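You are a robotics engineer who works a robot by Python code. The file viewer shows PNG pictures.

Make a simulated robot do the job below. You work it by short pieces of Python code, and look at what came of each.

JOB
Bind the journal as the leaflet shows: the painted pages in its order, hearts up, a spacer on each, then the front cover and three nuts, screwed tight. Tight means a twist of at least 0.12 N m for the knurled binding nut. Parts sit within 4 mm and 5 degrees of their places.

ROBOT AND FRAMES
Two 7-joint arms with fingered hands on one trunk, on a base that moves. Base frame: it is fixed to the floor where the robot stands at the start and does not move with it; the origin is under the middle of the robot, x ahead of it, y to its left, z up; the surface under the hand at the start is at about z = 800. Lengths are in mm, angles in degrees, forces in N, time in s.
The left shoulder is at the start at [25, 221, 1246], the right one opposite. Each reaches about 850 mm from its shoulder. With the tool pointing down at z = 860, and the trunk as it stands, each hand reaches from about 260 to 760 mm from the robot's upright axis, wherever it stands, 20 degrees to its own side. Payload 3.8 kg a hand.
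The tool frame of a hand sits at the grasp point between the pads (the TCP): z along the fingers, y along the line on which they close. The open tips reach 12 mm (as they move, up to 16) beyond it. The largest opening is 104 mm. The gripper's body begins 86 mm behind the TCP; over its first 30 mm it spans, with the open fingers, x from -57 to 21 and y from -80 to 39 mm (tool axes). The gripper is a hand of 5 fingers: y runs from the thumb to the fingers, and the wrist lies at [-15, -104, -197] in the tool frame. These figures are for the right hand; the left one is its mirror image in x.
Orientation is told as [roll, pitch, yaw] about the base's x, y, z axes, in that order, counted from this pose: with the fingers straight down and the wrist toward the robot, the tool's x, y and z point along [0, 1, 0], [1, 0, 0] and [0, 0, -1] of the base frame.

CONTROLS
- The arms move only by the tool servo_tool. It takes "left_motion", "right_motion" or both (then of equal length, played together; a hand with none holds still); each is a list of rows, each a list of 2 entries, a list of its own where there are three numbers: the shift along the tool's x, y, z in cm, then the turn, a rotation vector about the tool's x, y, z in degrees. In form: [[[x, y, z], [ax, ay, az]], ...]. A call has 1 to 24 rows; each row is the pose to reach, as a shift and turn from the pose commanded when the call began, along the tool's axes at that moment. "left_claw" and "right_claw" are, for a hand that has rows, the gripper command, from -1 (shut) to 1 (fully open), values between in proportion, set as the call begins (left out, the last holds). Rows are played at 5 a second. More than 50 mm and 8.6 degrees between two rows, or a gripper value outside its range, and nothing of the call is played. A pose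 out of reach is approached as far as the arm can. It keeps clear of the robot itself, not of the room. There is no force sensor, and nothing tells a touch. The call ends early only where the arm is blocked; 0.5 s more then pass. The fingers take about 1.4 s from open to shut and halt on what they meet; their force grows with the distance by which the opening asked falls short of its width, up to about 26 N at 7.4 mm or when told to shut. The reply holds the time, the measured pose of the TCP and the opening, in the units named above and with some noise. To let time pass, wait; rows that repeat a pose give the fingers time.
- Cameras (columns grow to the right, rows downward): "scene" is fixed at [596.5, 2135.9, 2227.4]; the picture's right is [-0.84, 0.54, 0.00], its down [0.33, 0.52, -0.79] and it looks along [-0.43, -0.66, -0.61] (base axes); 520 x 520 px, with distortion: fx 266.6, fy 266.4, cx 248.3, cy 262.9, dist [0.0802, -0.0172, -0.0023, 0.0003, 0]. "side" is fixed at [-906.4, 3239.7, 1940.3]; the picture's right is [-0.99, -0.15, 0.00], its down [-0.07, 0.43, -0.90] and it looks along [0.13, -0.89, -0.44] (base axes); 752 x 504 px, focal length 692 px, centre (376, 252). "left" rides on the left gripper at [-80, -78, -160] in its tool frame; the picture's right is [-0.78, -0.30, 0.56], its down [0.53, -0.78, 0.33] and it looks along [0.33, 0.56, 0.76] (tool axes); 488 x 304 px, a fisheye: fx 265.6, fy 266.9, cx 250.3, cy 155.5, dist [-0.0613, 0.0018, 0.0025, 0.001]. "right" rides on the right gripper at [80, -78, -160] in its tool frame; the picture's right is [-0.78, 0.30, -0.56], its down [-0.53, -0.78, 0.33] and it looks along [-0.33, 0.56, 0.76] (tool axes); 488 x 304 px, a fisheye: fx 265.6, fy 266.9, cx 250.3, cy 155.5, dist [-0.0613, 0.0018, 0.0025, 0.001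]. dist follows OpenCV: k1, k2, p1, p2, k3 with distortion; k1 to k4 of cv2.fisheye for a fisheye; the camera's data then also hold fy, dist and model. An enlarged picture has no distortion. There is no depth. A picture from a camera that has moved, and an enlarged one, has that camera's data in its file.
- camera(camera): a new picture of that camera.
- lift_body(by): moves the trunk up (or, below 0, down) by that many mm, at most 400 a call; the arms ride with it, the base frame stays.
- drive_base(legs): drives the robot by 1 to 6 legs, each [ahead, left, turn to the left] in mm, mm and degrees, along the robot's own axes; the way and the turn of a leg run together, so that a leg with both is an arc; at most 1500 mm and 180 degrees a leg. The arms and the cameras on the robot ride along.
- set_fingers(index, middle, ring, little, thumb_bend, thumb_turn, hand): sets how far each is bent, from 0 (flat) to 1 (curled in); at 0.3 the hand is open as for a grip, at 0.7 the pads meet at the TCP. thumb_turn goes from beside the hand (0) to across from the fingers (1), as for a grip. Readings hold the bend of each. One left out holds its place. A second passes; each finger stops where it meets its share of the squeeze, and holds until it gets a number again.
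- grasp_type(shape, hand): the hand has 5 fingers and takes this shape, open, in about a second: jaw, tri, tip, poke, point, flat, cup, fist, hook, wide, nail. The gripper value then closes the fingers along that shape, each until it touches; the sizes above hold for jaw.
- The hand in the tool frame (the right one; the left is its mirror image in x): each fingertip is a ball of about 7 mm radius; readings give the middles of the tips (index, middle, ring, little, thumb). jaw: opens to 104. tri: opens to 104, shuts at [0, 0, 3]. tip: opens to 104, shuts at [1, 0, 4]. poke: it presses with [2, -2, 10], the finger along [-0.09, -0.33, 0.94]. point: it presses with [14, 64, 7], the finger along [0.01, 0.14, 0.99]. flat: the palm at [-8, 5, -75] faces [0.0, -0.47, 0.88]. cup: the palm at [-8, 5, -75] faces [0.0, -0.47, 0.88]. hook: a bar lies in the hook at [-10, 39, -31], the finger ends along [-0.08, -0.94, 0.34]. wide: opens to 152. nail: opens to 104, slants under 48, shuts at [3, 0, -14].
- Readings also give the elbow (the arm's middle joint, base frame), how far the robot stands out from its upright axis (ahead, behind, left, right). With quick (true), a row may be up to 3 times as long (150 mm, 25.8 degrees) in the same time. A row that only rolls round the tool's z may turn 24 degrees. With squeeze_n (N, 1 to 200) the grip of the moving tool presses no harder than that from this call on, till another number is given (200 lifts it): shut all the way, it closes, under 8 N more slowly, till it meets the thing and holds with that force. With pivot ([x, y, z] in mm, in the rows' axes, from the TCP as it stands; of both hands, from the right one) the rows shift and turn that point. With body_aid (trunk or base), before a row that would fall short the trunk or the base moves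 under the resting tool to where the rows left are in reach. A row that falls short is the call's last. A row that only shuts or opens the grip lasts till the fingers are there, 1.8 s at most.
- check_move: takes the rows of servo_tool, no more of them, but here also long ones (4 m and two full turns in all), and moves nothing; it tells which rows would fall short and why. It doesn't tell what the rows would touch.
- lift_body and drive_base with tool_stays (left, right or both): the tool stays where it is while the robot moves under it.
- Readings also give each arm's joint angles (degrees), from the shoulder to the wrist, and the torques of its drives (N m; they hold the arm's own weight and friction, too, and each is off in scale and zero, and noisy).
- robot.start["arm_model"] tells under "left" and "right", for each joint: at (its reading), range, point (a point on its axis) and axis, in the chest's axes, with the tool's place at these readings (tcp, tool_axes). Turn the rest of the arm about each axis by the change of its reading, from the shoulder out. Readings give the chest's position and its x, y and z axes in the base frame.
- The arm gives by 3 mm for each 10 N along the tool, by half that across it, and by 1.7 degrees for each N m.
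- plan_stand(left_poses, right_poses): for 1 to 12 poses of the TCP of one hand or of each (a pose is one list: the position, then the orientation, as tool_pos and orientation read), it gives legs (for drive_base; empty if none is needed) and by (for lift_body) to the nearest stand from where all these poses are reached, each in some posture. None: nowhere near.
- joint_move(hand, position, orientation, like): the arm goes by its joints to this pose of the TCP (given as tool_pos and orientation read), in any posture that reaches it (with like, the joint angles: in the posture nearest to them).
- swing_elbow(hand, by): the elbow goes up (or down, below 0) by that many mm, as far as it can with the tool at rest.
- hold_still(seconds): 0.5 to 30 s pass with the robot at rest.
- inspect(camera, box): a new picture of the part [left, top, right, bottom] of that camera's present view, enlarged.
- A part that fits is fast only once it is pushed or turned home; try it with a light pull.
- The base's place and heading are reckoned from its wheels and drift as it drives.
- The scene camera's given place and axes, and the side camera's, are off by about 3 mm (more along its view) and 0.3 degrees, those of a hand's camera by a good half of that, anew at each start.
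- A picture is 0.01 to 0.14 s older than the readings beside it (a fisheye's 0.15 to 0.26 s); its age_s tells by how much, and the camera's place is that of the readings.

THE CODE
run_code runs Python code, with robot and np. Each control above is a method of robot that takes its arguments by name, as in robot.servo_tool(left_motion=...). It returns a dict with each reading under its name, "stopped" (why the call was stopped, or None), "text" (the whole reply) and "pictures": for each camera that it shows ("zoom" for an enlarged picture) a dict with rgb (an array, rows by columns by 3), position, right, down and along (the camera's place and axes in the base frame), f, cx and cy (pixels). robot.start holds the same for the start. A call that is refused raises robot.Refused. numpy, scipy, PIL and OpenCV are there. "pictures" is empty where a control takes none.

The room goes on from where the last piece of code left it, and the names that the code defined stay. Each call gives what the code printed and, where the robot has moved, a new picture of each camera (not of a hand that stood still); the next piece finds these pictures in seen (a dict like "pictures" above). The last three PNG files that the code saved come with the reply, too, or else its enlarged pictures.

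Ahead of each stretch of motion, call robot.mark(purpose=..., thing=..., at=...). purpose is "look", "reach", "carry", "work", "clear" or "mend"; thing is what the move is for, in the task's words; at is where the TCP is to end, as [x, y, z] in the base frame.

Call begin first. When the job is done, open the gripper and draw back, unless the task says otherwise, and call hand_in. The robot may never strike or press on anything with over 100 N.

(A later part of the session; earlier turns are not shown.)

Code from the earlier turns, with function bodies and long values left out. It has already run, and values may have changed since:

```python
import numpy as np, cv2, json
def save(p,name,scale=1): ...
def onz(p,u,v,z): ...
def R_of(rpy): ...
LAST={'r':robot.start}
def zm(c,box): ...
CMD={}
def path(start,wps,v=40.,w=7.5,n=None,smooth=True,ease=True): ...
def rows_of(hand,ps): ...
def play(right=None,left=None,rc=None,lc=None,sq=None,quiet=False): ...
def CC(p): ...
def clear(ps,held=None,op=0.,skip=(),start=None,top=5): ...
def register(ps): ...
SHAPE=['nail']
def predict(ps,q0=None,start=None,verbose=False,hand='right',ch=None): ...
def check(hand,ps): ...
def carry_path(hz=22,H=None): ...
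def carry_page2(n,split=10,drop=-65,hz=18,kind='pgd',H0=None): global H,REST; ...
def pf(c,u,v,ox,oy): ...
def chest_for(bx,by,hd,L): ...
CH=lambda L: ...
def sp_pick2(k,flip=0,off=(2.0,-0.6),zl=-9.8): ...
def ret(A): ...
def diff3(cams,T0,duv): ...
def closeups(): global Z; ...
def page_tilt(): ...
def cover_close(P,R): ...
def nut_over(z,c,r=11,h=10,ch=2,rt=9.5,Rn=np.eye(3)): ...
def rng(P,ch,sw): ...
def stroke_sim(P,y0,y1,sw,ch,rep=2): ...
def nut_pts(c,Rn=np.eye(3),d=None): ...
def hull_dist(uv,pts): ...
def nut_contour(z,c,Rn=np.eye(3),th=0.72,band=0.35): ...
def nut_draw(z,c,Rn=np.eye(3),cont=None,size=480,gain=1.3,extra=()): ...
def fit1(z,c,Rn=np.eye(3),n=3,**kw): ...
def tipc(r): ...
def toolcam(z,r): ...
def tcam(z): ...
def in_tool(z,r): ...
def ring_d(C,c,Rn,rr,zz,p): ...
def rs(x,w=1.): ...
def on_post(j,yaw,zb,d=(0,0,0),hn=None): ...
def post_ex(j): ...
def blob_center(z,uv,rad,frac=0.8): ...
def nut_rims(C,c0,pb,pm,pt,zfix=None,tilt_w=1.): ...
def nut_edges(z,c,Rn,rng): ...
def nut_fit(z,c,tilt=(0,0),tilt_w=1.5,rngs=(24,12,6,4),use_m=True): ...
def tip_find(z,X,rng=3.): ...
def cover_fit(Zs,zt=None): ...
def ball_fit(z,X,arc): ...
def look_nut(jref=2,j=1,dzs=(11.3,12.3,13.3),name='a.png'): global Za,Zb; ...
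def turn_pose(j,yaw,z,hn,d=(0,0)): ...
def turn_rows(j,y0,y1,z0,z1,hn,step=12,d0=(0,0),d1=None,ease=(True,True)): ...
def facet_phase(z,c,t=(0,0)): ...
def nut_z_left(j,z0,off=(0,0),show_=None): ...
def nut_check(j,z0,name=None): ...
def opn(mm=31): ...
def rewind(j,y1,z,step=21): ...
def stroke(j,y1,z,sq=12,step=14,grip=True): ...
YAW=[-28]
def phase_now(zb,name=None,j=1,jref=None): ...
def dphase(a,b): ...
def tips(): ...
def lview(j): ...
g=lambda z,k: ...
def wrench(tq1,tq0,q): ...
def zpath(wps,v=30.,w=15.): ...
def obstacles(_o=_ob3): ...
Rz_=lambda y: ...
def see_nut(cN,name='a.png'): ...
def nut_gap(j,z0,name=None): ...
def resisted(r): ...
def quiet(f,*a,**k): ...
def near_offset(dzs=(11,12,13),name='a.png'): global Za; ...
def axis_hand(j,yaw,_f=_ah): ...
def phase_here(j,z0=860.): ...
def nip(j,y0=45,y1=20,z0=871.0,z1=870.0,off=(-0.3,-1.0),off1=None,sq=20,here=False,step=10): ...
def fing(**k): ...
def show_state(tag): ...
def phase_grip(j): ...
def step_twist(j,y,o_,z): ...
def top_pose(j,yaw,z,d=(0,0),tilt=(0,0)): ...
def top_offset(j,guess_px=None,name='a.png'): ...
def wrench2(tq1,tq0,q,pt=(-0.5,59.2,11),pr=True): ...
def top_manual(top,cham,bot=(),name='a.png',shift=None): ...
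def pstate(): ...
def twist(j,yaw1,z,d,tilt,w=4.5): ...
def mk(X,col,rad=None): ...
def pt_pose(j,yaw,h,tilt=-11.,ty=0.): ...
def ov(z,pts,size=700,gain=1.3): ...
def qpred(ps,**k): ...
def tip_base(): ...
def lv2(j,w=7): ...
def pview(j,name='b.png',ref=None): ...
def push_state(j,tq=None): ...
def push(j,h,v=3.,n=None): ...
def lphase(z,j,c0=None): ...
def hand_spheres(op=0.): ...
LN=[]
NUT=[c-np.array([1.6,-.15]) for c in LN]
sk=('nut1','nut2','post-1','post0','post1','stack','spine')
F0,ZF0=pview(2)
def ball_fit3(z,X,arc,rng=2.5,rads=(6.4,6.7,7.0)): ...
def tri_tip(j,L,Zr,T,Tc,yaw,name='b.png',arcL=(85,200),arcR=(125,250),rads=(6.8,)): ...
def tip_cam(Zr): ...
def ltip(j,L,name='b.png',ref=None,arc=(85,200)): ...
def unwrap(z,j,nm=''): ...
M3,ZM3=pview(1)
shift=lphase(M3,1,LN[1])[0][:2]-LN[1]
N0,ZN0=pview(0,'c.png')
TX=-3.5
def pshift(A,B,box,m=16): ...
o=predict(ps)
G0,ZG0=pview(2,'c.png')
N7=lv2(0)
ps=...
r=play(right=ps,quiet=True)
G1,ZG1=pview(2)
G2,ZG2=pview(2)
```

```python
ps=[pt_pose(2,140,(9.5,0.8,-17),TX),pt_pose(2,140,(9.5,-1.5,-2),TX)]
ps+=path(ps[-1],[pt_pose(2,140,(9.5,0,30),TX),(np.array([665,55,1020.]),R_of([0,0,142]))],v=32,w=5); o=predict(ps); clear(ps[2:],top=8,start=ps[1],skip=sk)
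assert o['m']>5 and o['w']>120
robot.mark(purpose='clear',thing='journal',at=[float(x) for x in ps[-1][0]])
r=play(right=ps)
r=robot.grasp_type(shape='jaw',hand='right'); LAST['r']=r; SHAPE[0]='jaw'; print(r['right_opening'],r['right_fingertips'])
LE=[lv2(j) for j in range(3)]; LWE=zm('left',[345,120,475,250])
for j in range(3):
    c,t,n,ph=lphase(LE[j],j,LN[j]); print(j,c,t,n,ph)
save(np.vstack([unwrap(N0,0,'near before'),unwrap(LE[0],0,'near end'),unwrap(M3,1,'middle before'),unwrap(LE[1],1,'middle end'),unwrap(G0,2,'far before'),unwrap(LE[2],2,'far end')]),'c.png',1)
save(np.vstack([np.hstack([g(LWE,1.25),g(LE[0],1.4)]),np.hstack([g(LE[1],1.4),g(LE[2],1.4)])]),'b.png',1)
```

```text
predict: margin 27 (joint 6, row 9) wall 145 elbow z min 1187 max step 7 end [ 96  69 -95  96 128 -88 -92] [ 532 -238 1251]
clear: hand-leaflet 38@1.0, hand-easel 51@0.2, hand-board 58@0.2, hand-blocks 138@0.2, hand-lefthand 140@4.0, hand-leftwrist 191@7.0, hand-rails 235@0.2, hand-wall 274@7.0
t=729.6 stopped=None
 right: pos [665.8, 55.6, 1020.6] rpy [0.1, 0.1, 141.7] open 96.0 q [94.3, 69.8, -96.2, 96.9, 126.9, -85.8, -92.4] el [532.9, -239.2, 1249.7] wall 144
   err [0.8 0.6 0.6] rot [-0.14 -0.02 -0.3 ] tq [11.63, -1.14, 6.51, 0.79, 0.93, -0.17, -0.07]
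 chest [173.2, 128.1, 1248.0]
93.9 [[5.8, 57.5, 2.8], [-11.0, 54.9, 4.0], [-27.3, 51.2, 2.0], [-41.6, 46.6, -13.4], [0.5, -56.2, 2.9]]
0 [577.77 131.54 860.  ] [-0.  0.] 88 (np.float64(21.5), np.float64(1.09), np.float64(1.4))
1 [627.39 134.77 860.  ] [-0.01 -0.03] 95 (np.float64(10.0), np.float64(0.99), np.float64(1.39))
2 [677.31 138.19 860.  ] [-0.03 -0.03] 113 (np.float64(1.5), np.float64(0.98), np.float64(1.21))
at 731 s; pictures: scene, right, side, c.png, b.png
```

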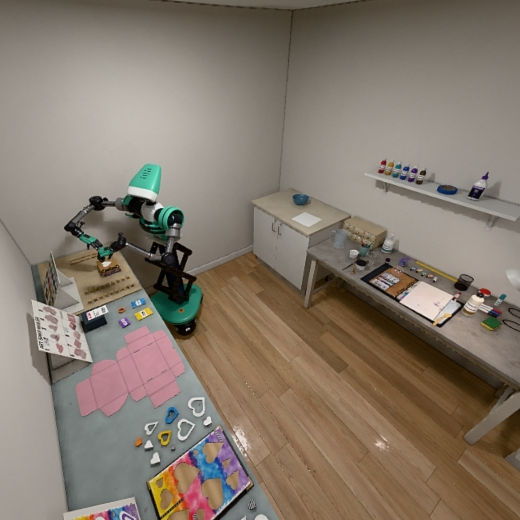

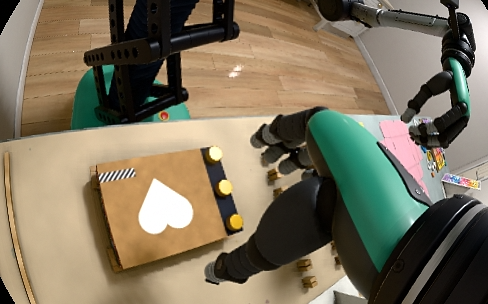

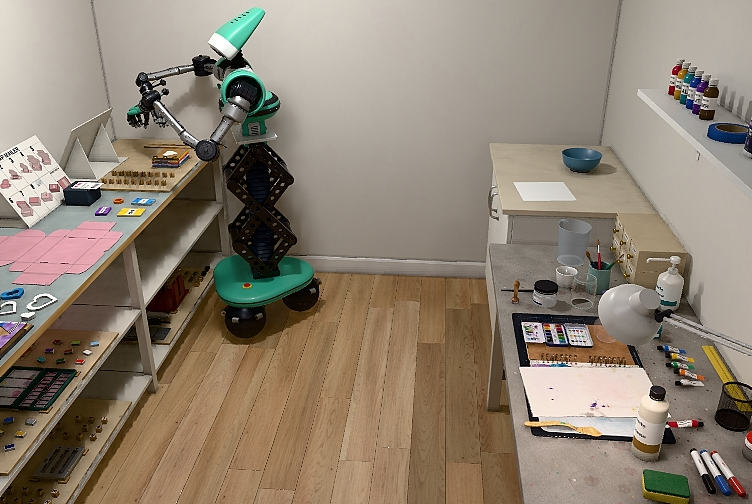

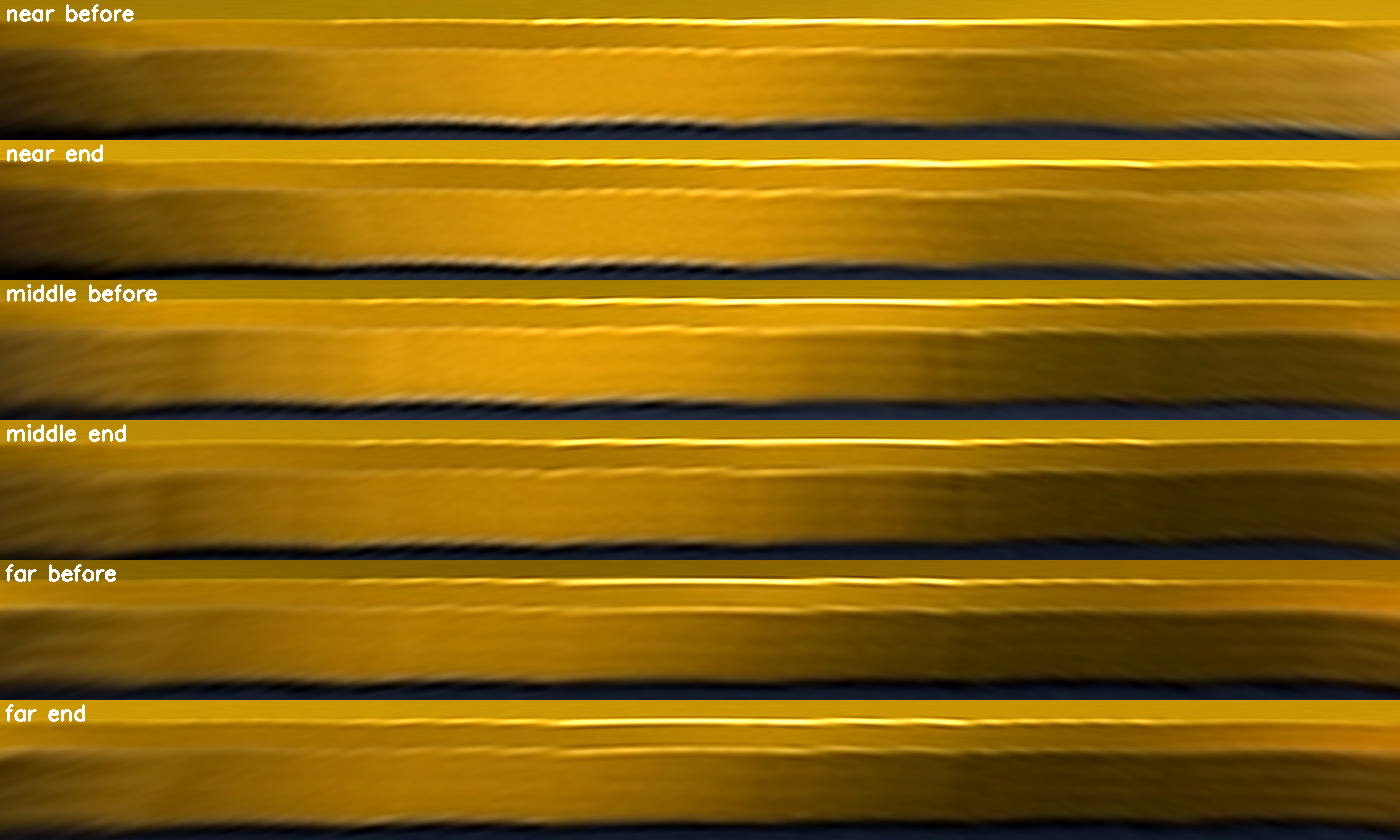

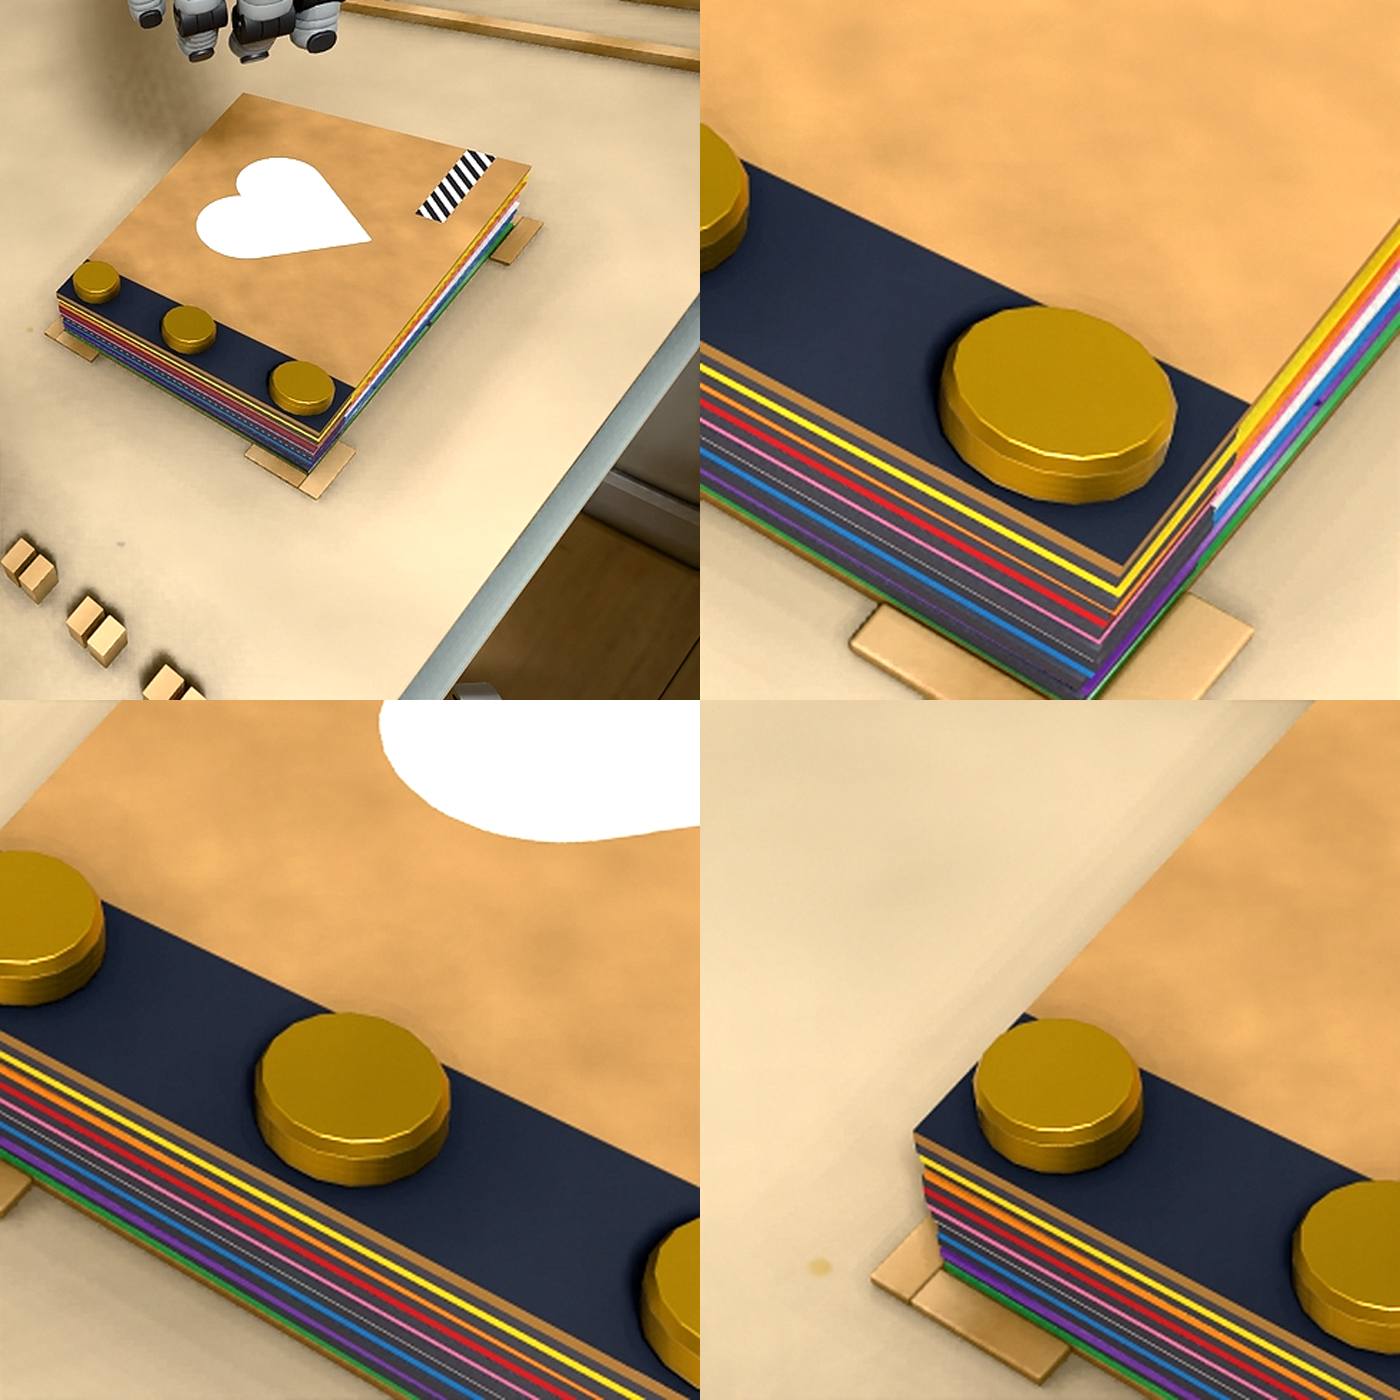

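```python
register([LWE]); C=CC(LWE); k=488/700
cs=np.array([np.asarray(onz(C,u*k,v*k,860.)).ravel() for u,v in((319.5,433),(57,292.5),(243,93),(531.5,166))])
ns=np.array([lphase(LE[j],j,LN[j])[0][:2] for j in range(3)]); ex=ns[2]-ns[0]; ex/=np.linalg.norm(ex); ey=np.array([-ex[1],ex[0]])
print('cover corners from the middle post (along, across):',np.round((cs[:,:2]-ns[1])@np.array([ex,ey]).T,1).tolist())
Zb=zm('right',[85,125,255,295]); Ze=zm('left',[425,145,449,169]); Zs=zm('side',[140,130,200,190]); Zl=zm('left',[432,170,456,194])
save(np.vstack([np.hstack([g(Zb,1.2),g(Ze,1.3)]),np.hstack([g(Zs,1.5),g(zm('scene',[30,215,150,335]),1.3)])]),'b.png',1)
```

```text
cover corners from the middle post (along, across): [[-64.5, 13.2], [63.9, 15.0], [67.7, -164.4], [-61.5, -166.5]]
at 731 s; pictures: b.png
```

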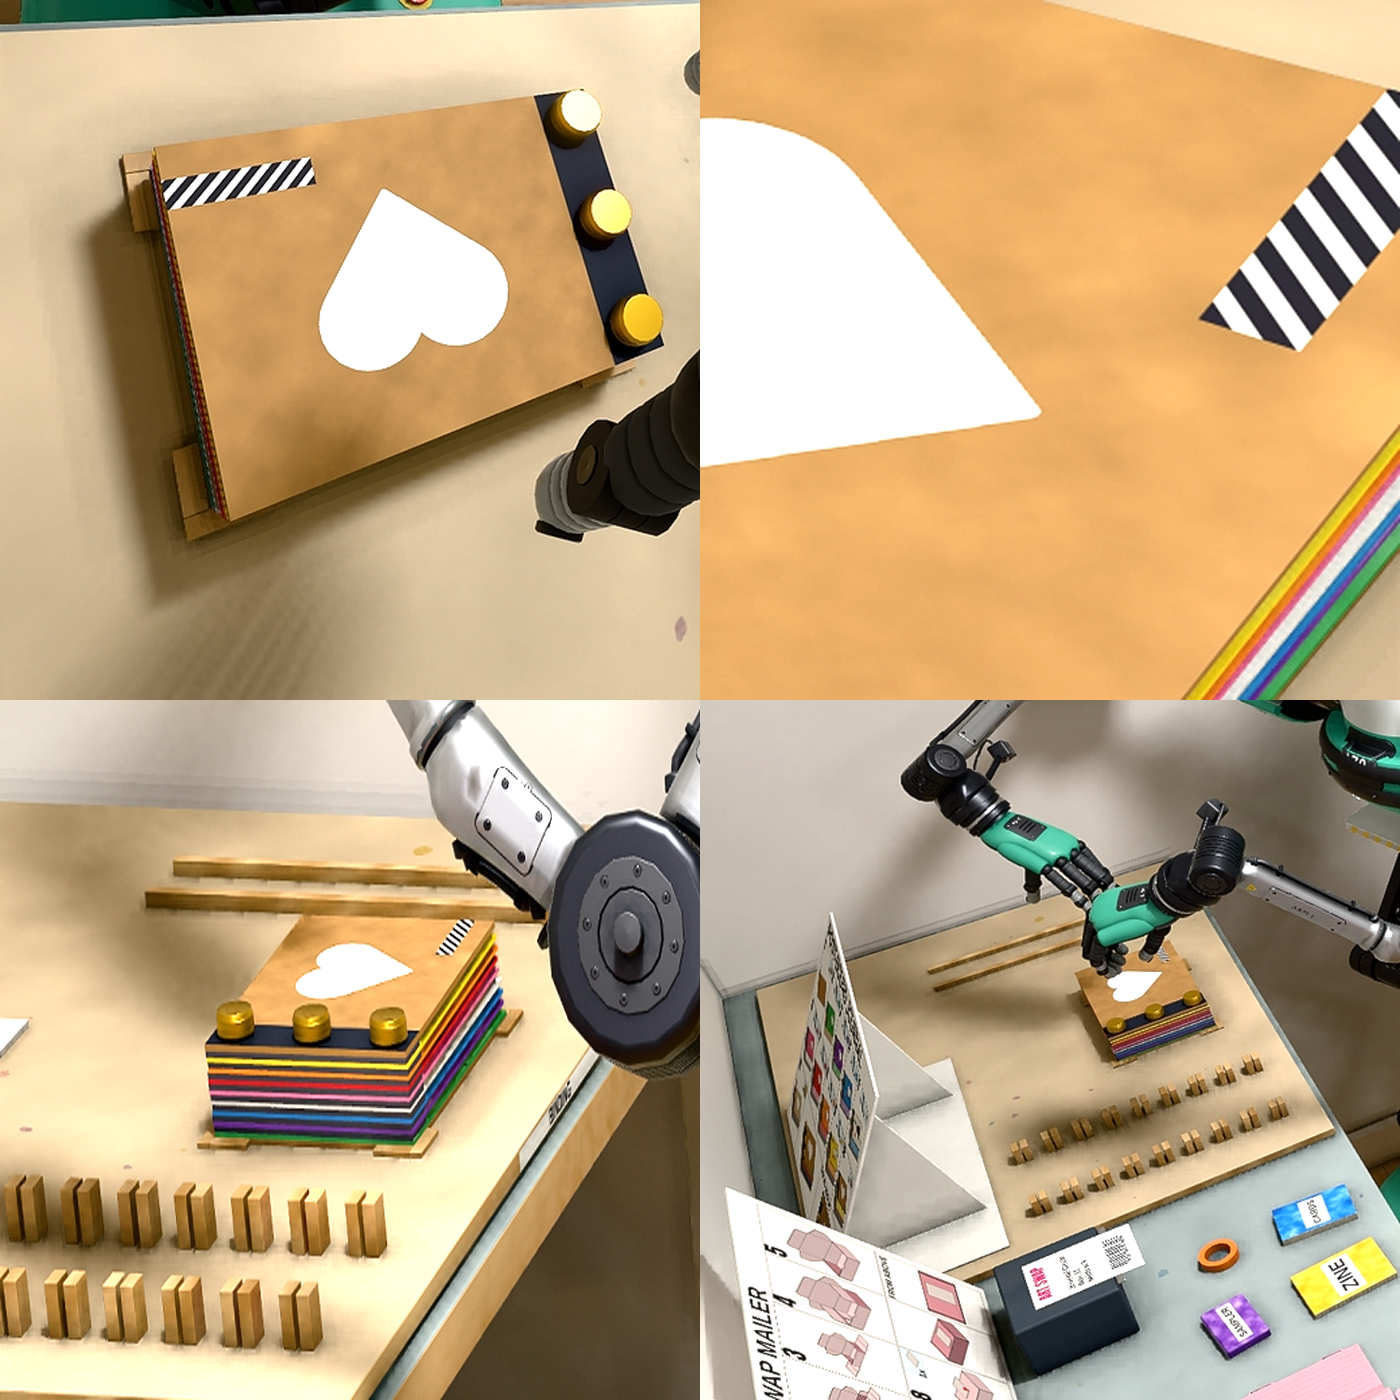

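```python
r=LAST['r']; print(CMD['left'][0], r['left_tool_pos'])
PL,RL=CMD['left']; ps=path(CMD['left'],[(PL+[-50,45,10],RL)],v=14)
print(robot.check_move(left_motion=rows_of('left',ps))['text'][:400])
robot.mark(purpose='clear',thing='journal',at=[float(x) for x in ps[-1][0]])
r=play(left=ps,lc=1); print(r['left_opening'],r['right_opening'])
save(np.hstack([g(zm('side',[140,130,200,190]),1.5),g(zm('right',[85,125,255,295]),1.2)]),'b.png',1)
```

```text
[ 620.  320. 1080.] [620.8, 321.1, 1080.7]
every row is in reach
left fingertips at the last pose, as now bent (base frame): [[580.0, 355.0, 1093.0], [587.0, 370.0, 1089.0], [594.0, 385.0, 1089.0], [600.0, 402.0, 1096.0], [558.0, 369.0, 1085.0]]
t=732.5 stopped=None
 left: pos [570.7, 365.3, 1091.3] rpy [-15.0, -14.8, -19.9] open 97.2 q [31.2, 20.1, -14.6, 120.2, 58.6, -87.6, 1.3] el [217.6, 497.6, 1016.4] wall 899
   err [0.7 0.3 1.3] rot [0.07 0.19 0.1 ] tq [11.81, 1.09, 3.53, 4.57, 0.43, 0.81, 0.05]
 chest [173.4, 128.3, 1248.0]
97.2 103.8
at 733 s; pictures: scene, left, side, b.png
```

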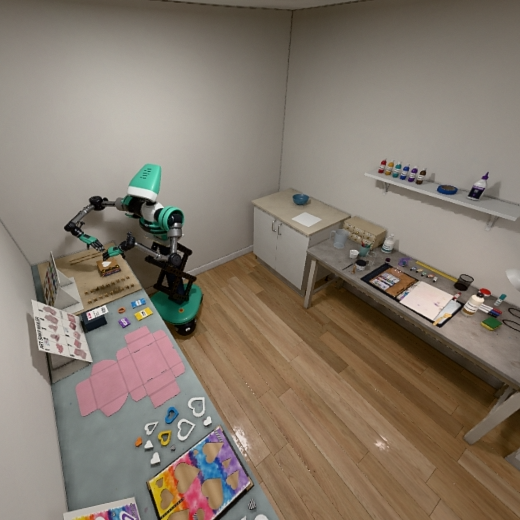

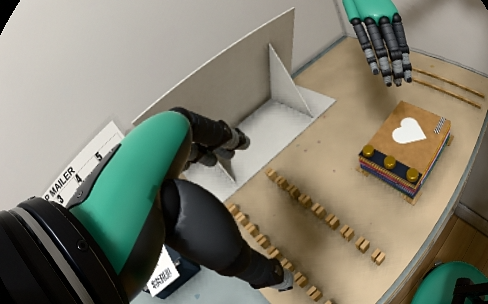

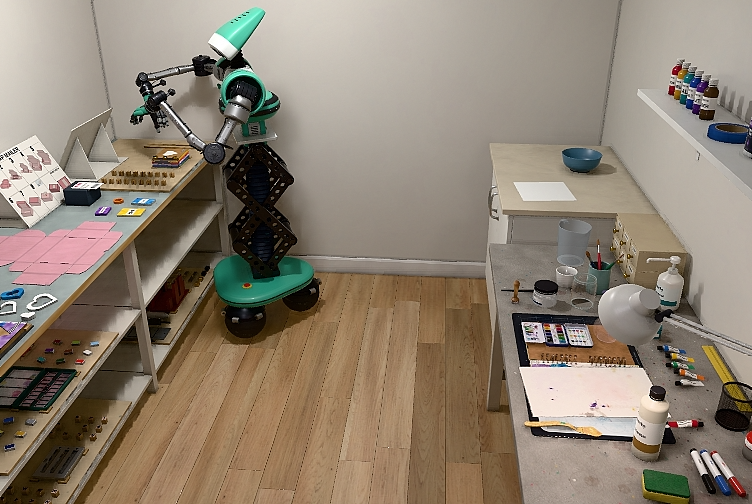

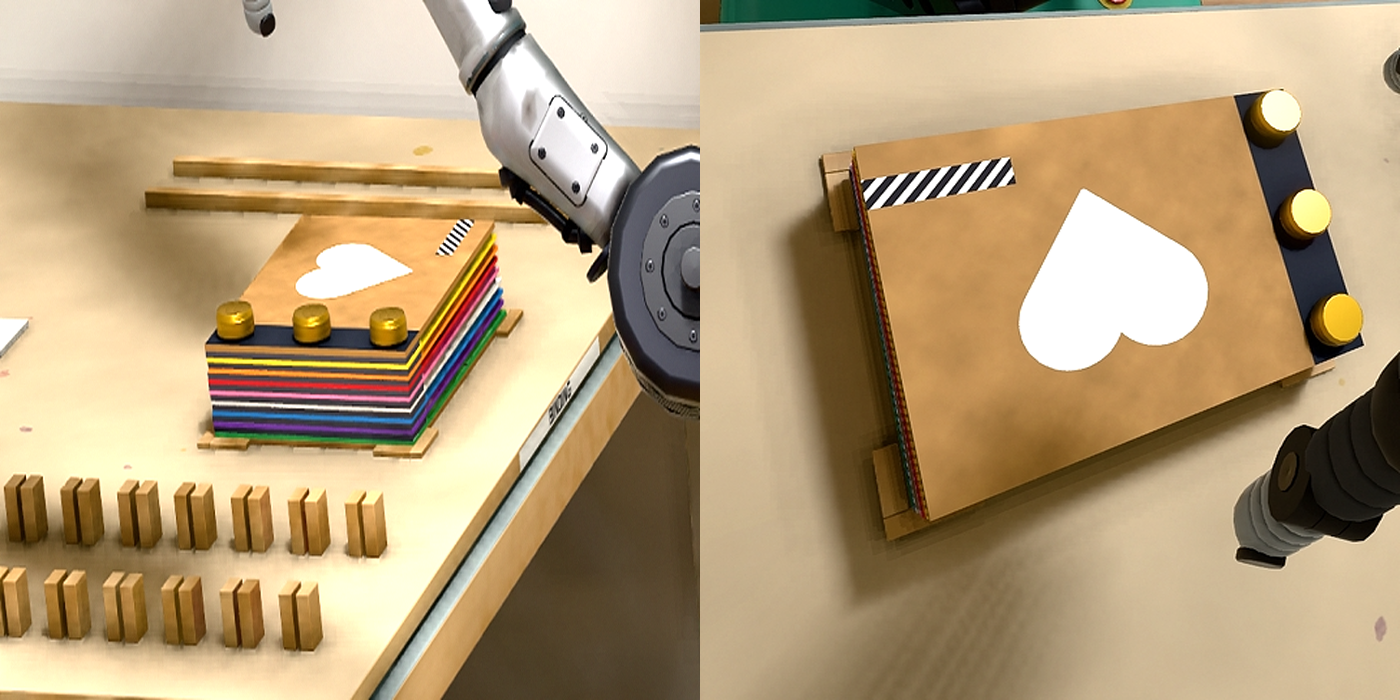

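Request:
hand_in()

```text
Handed in.
```

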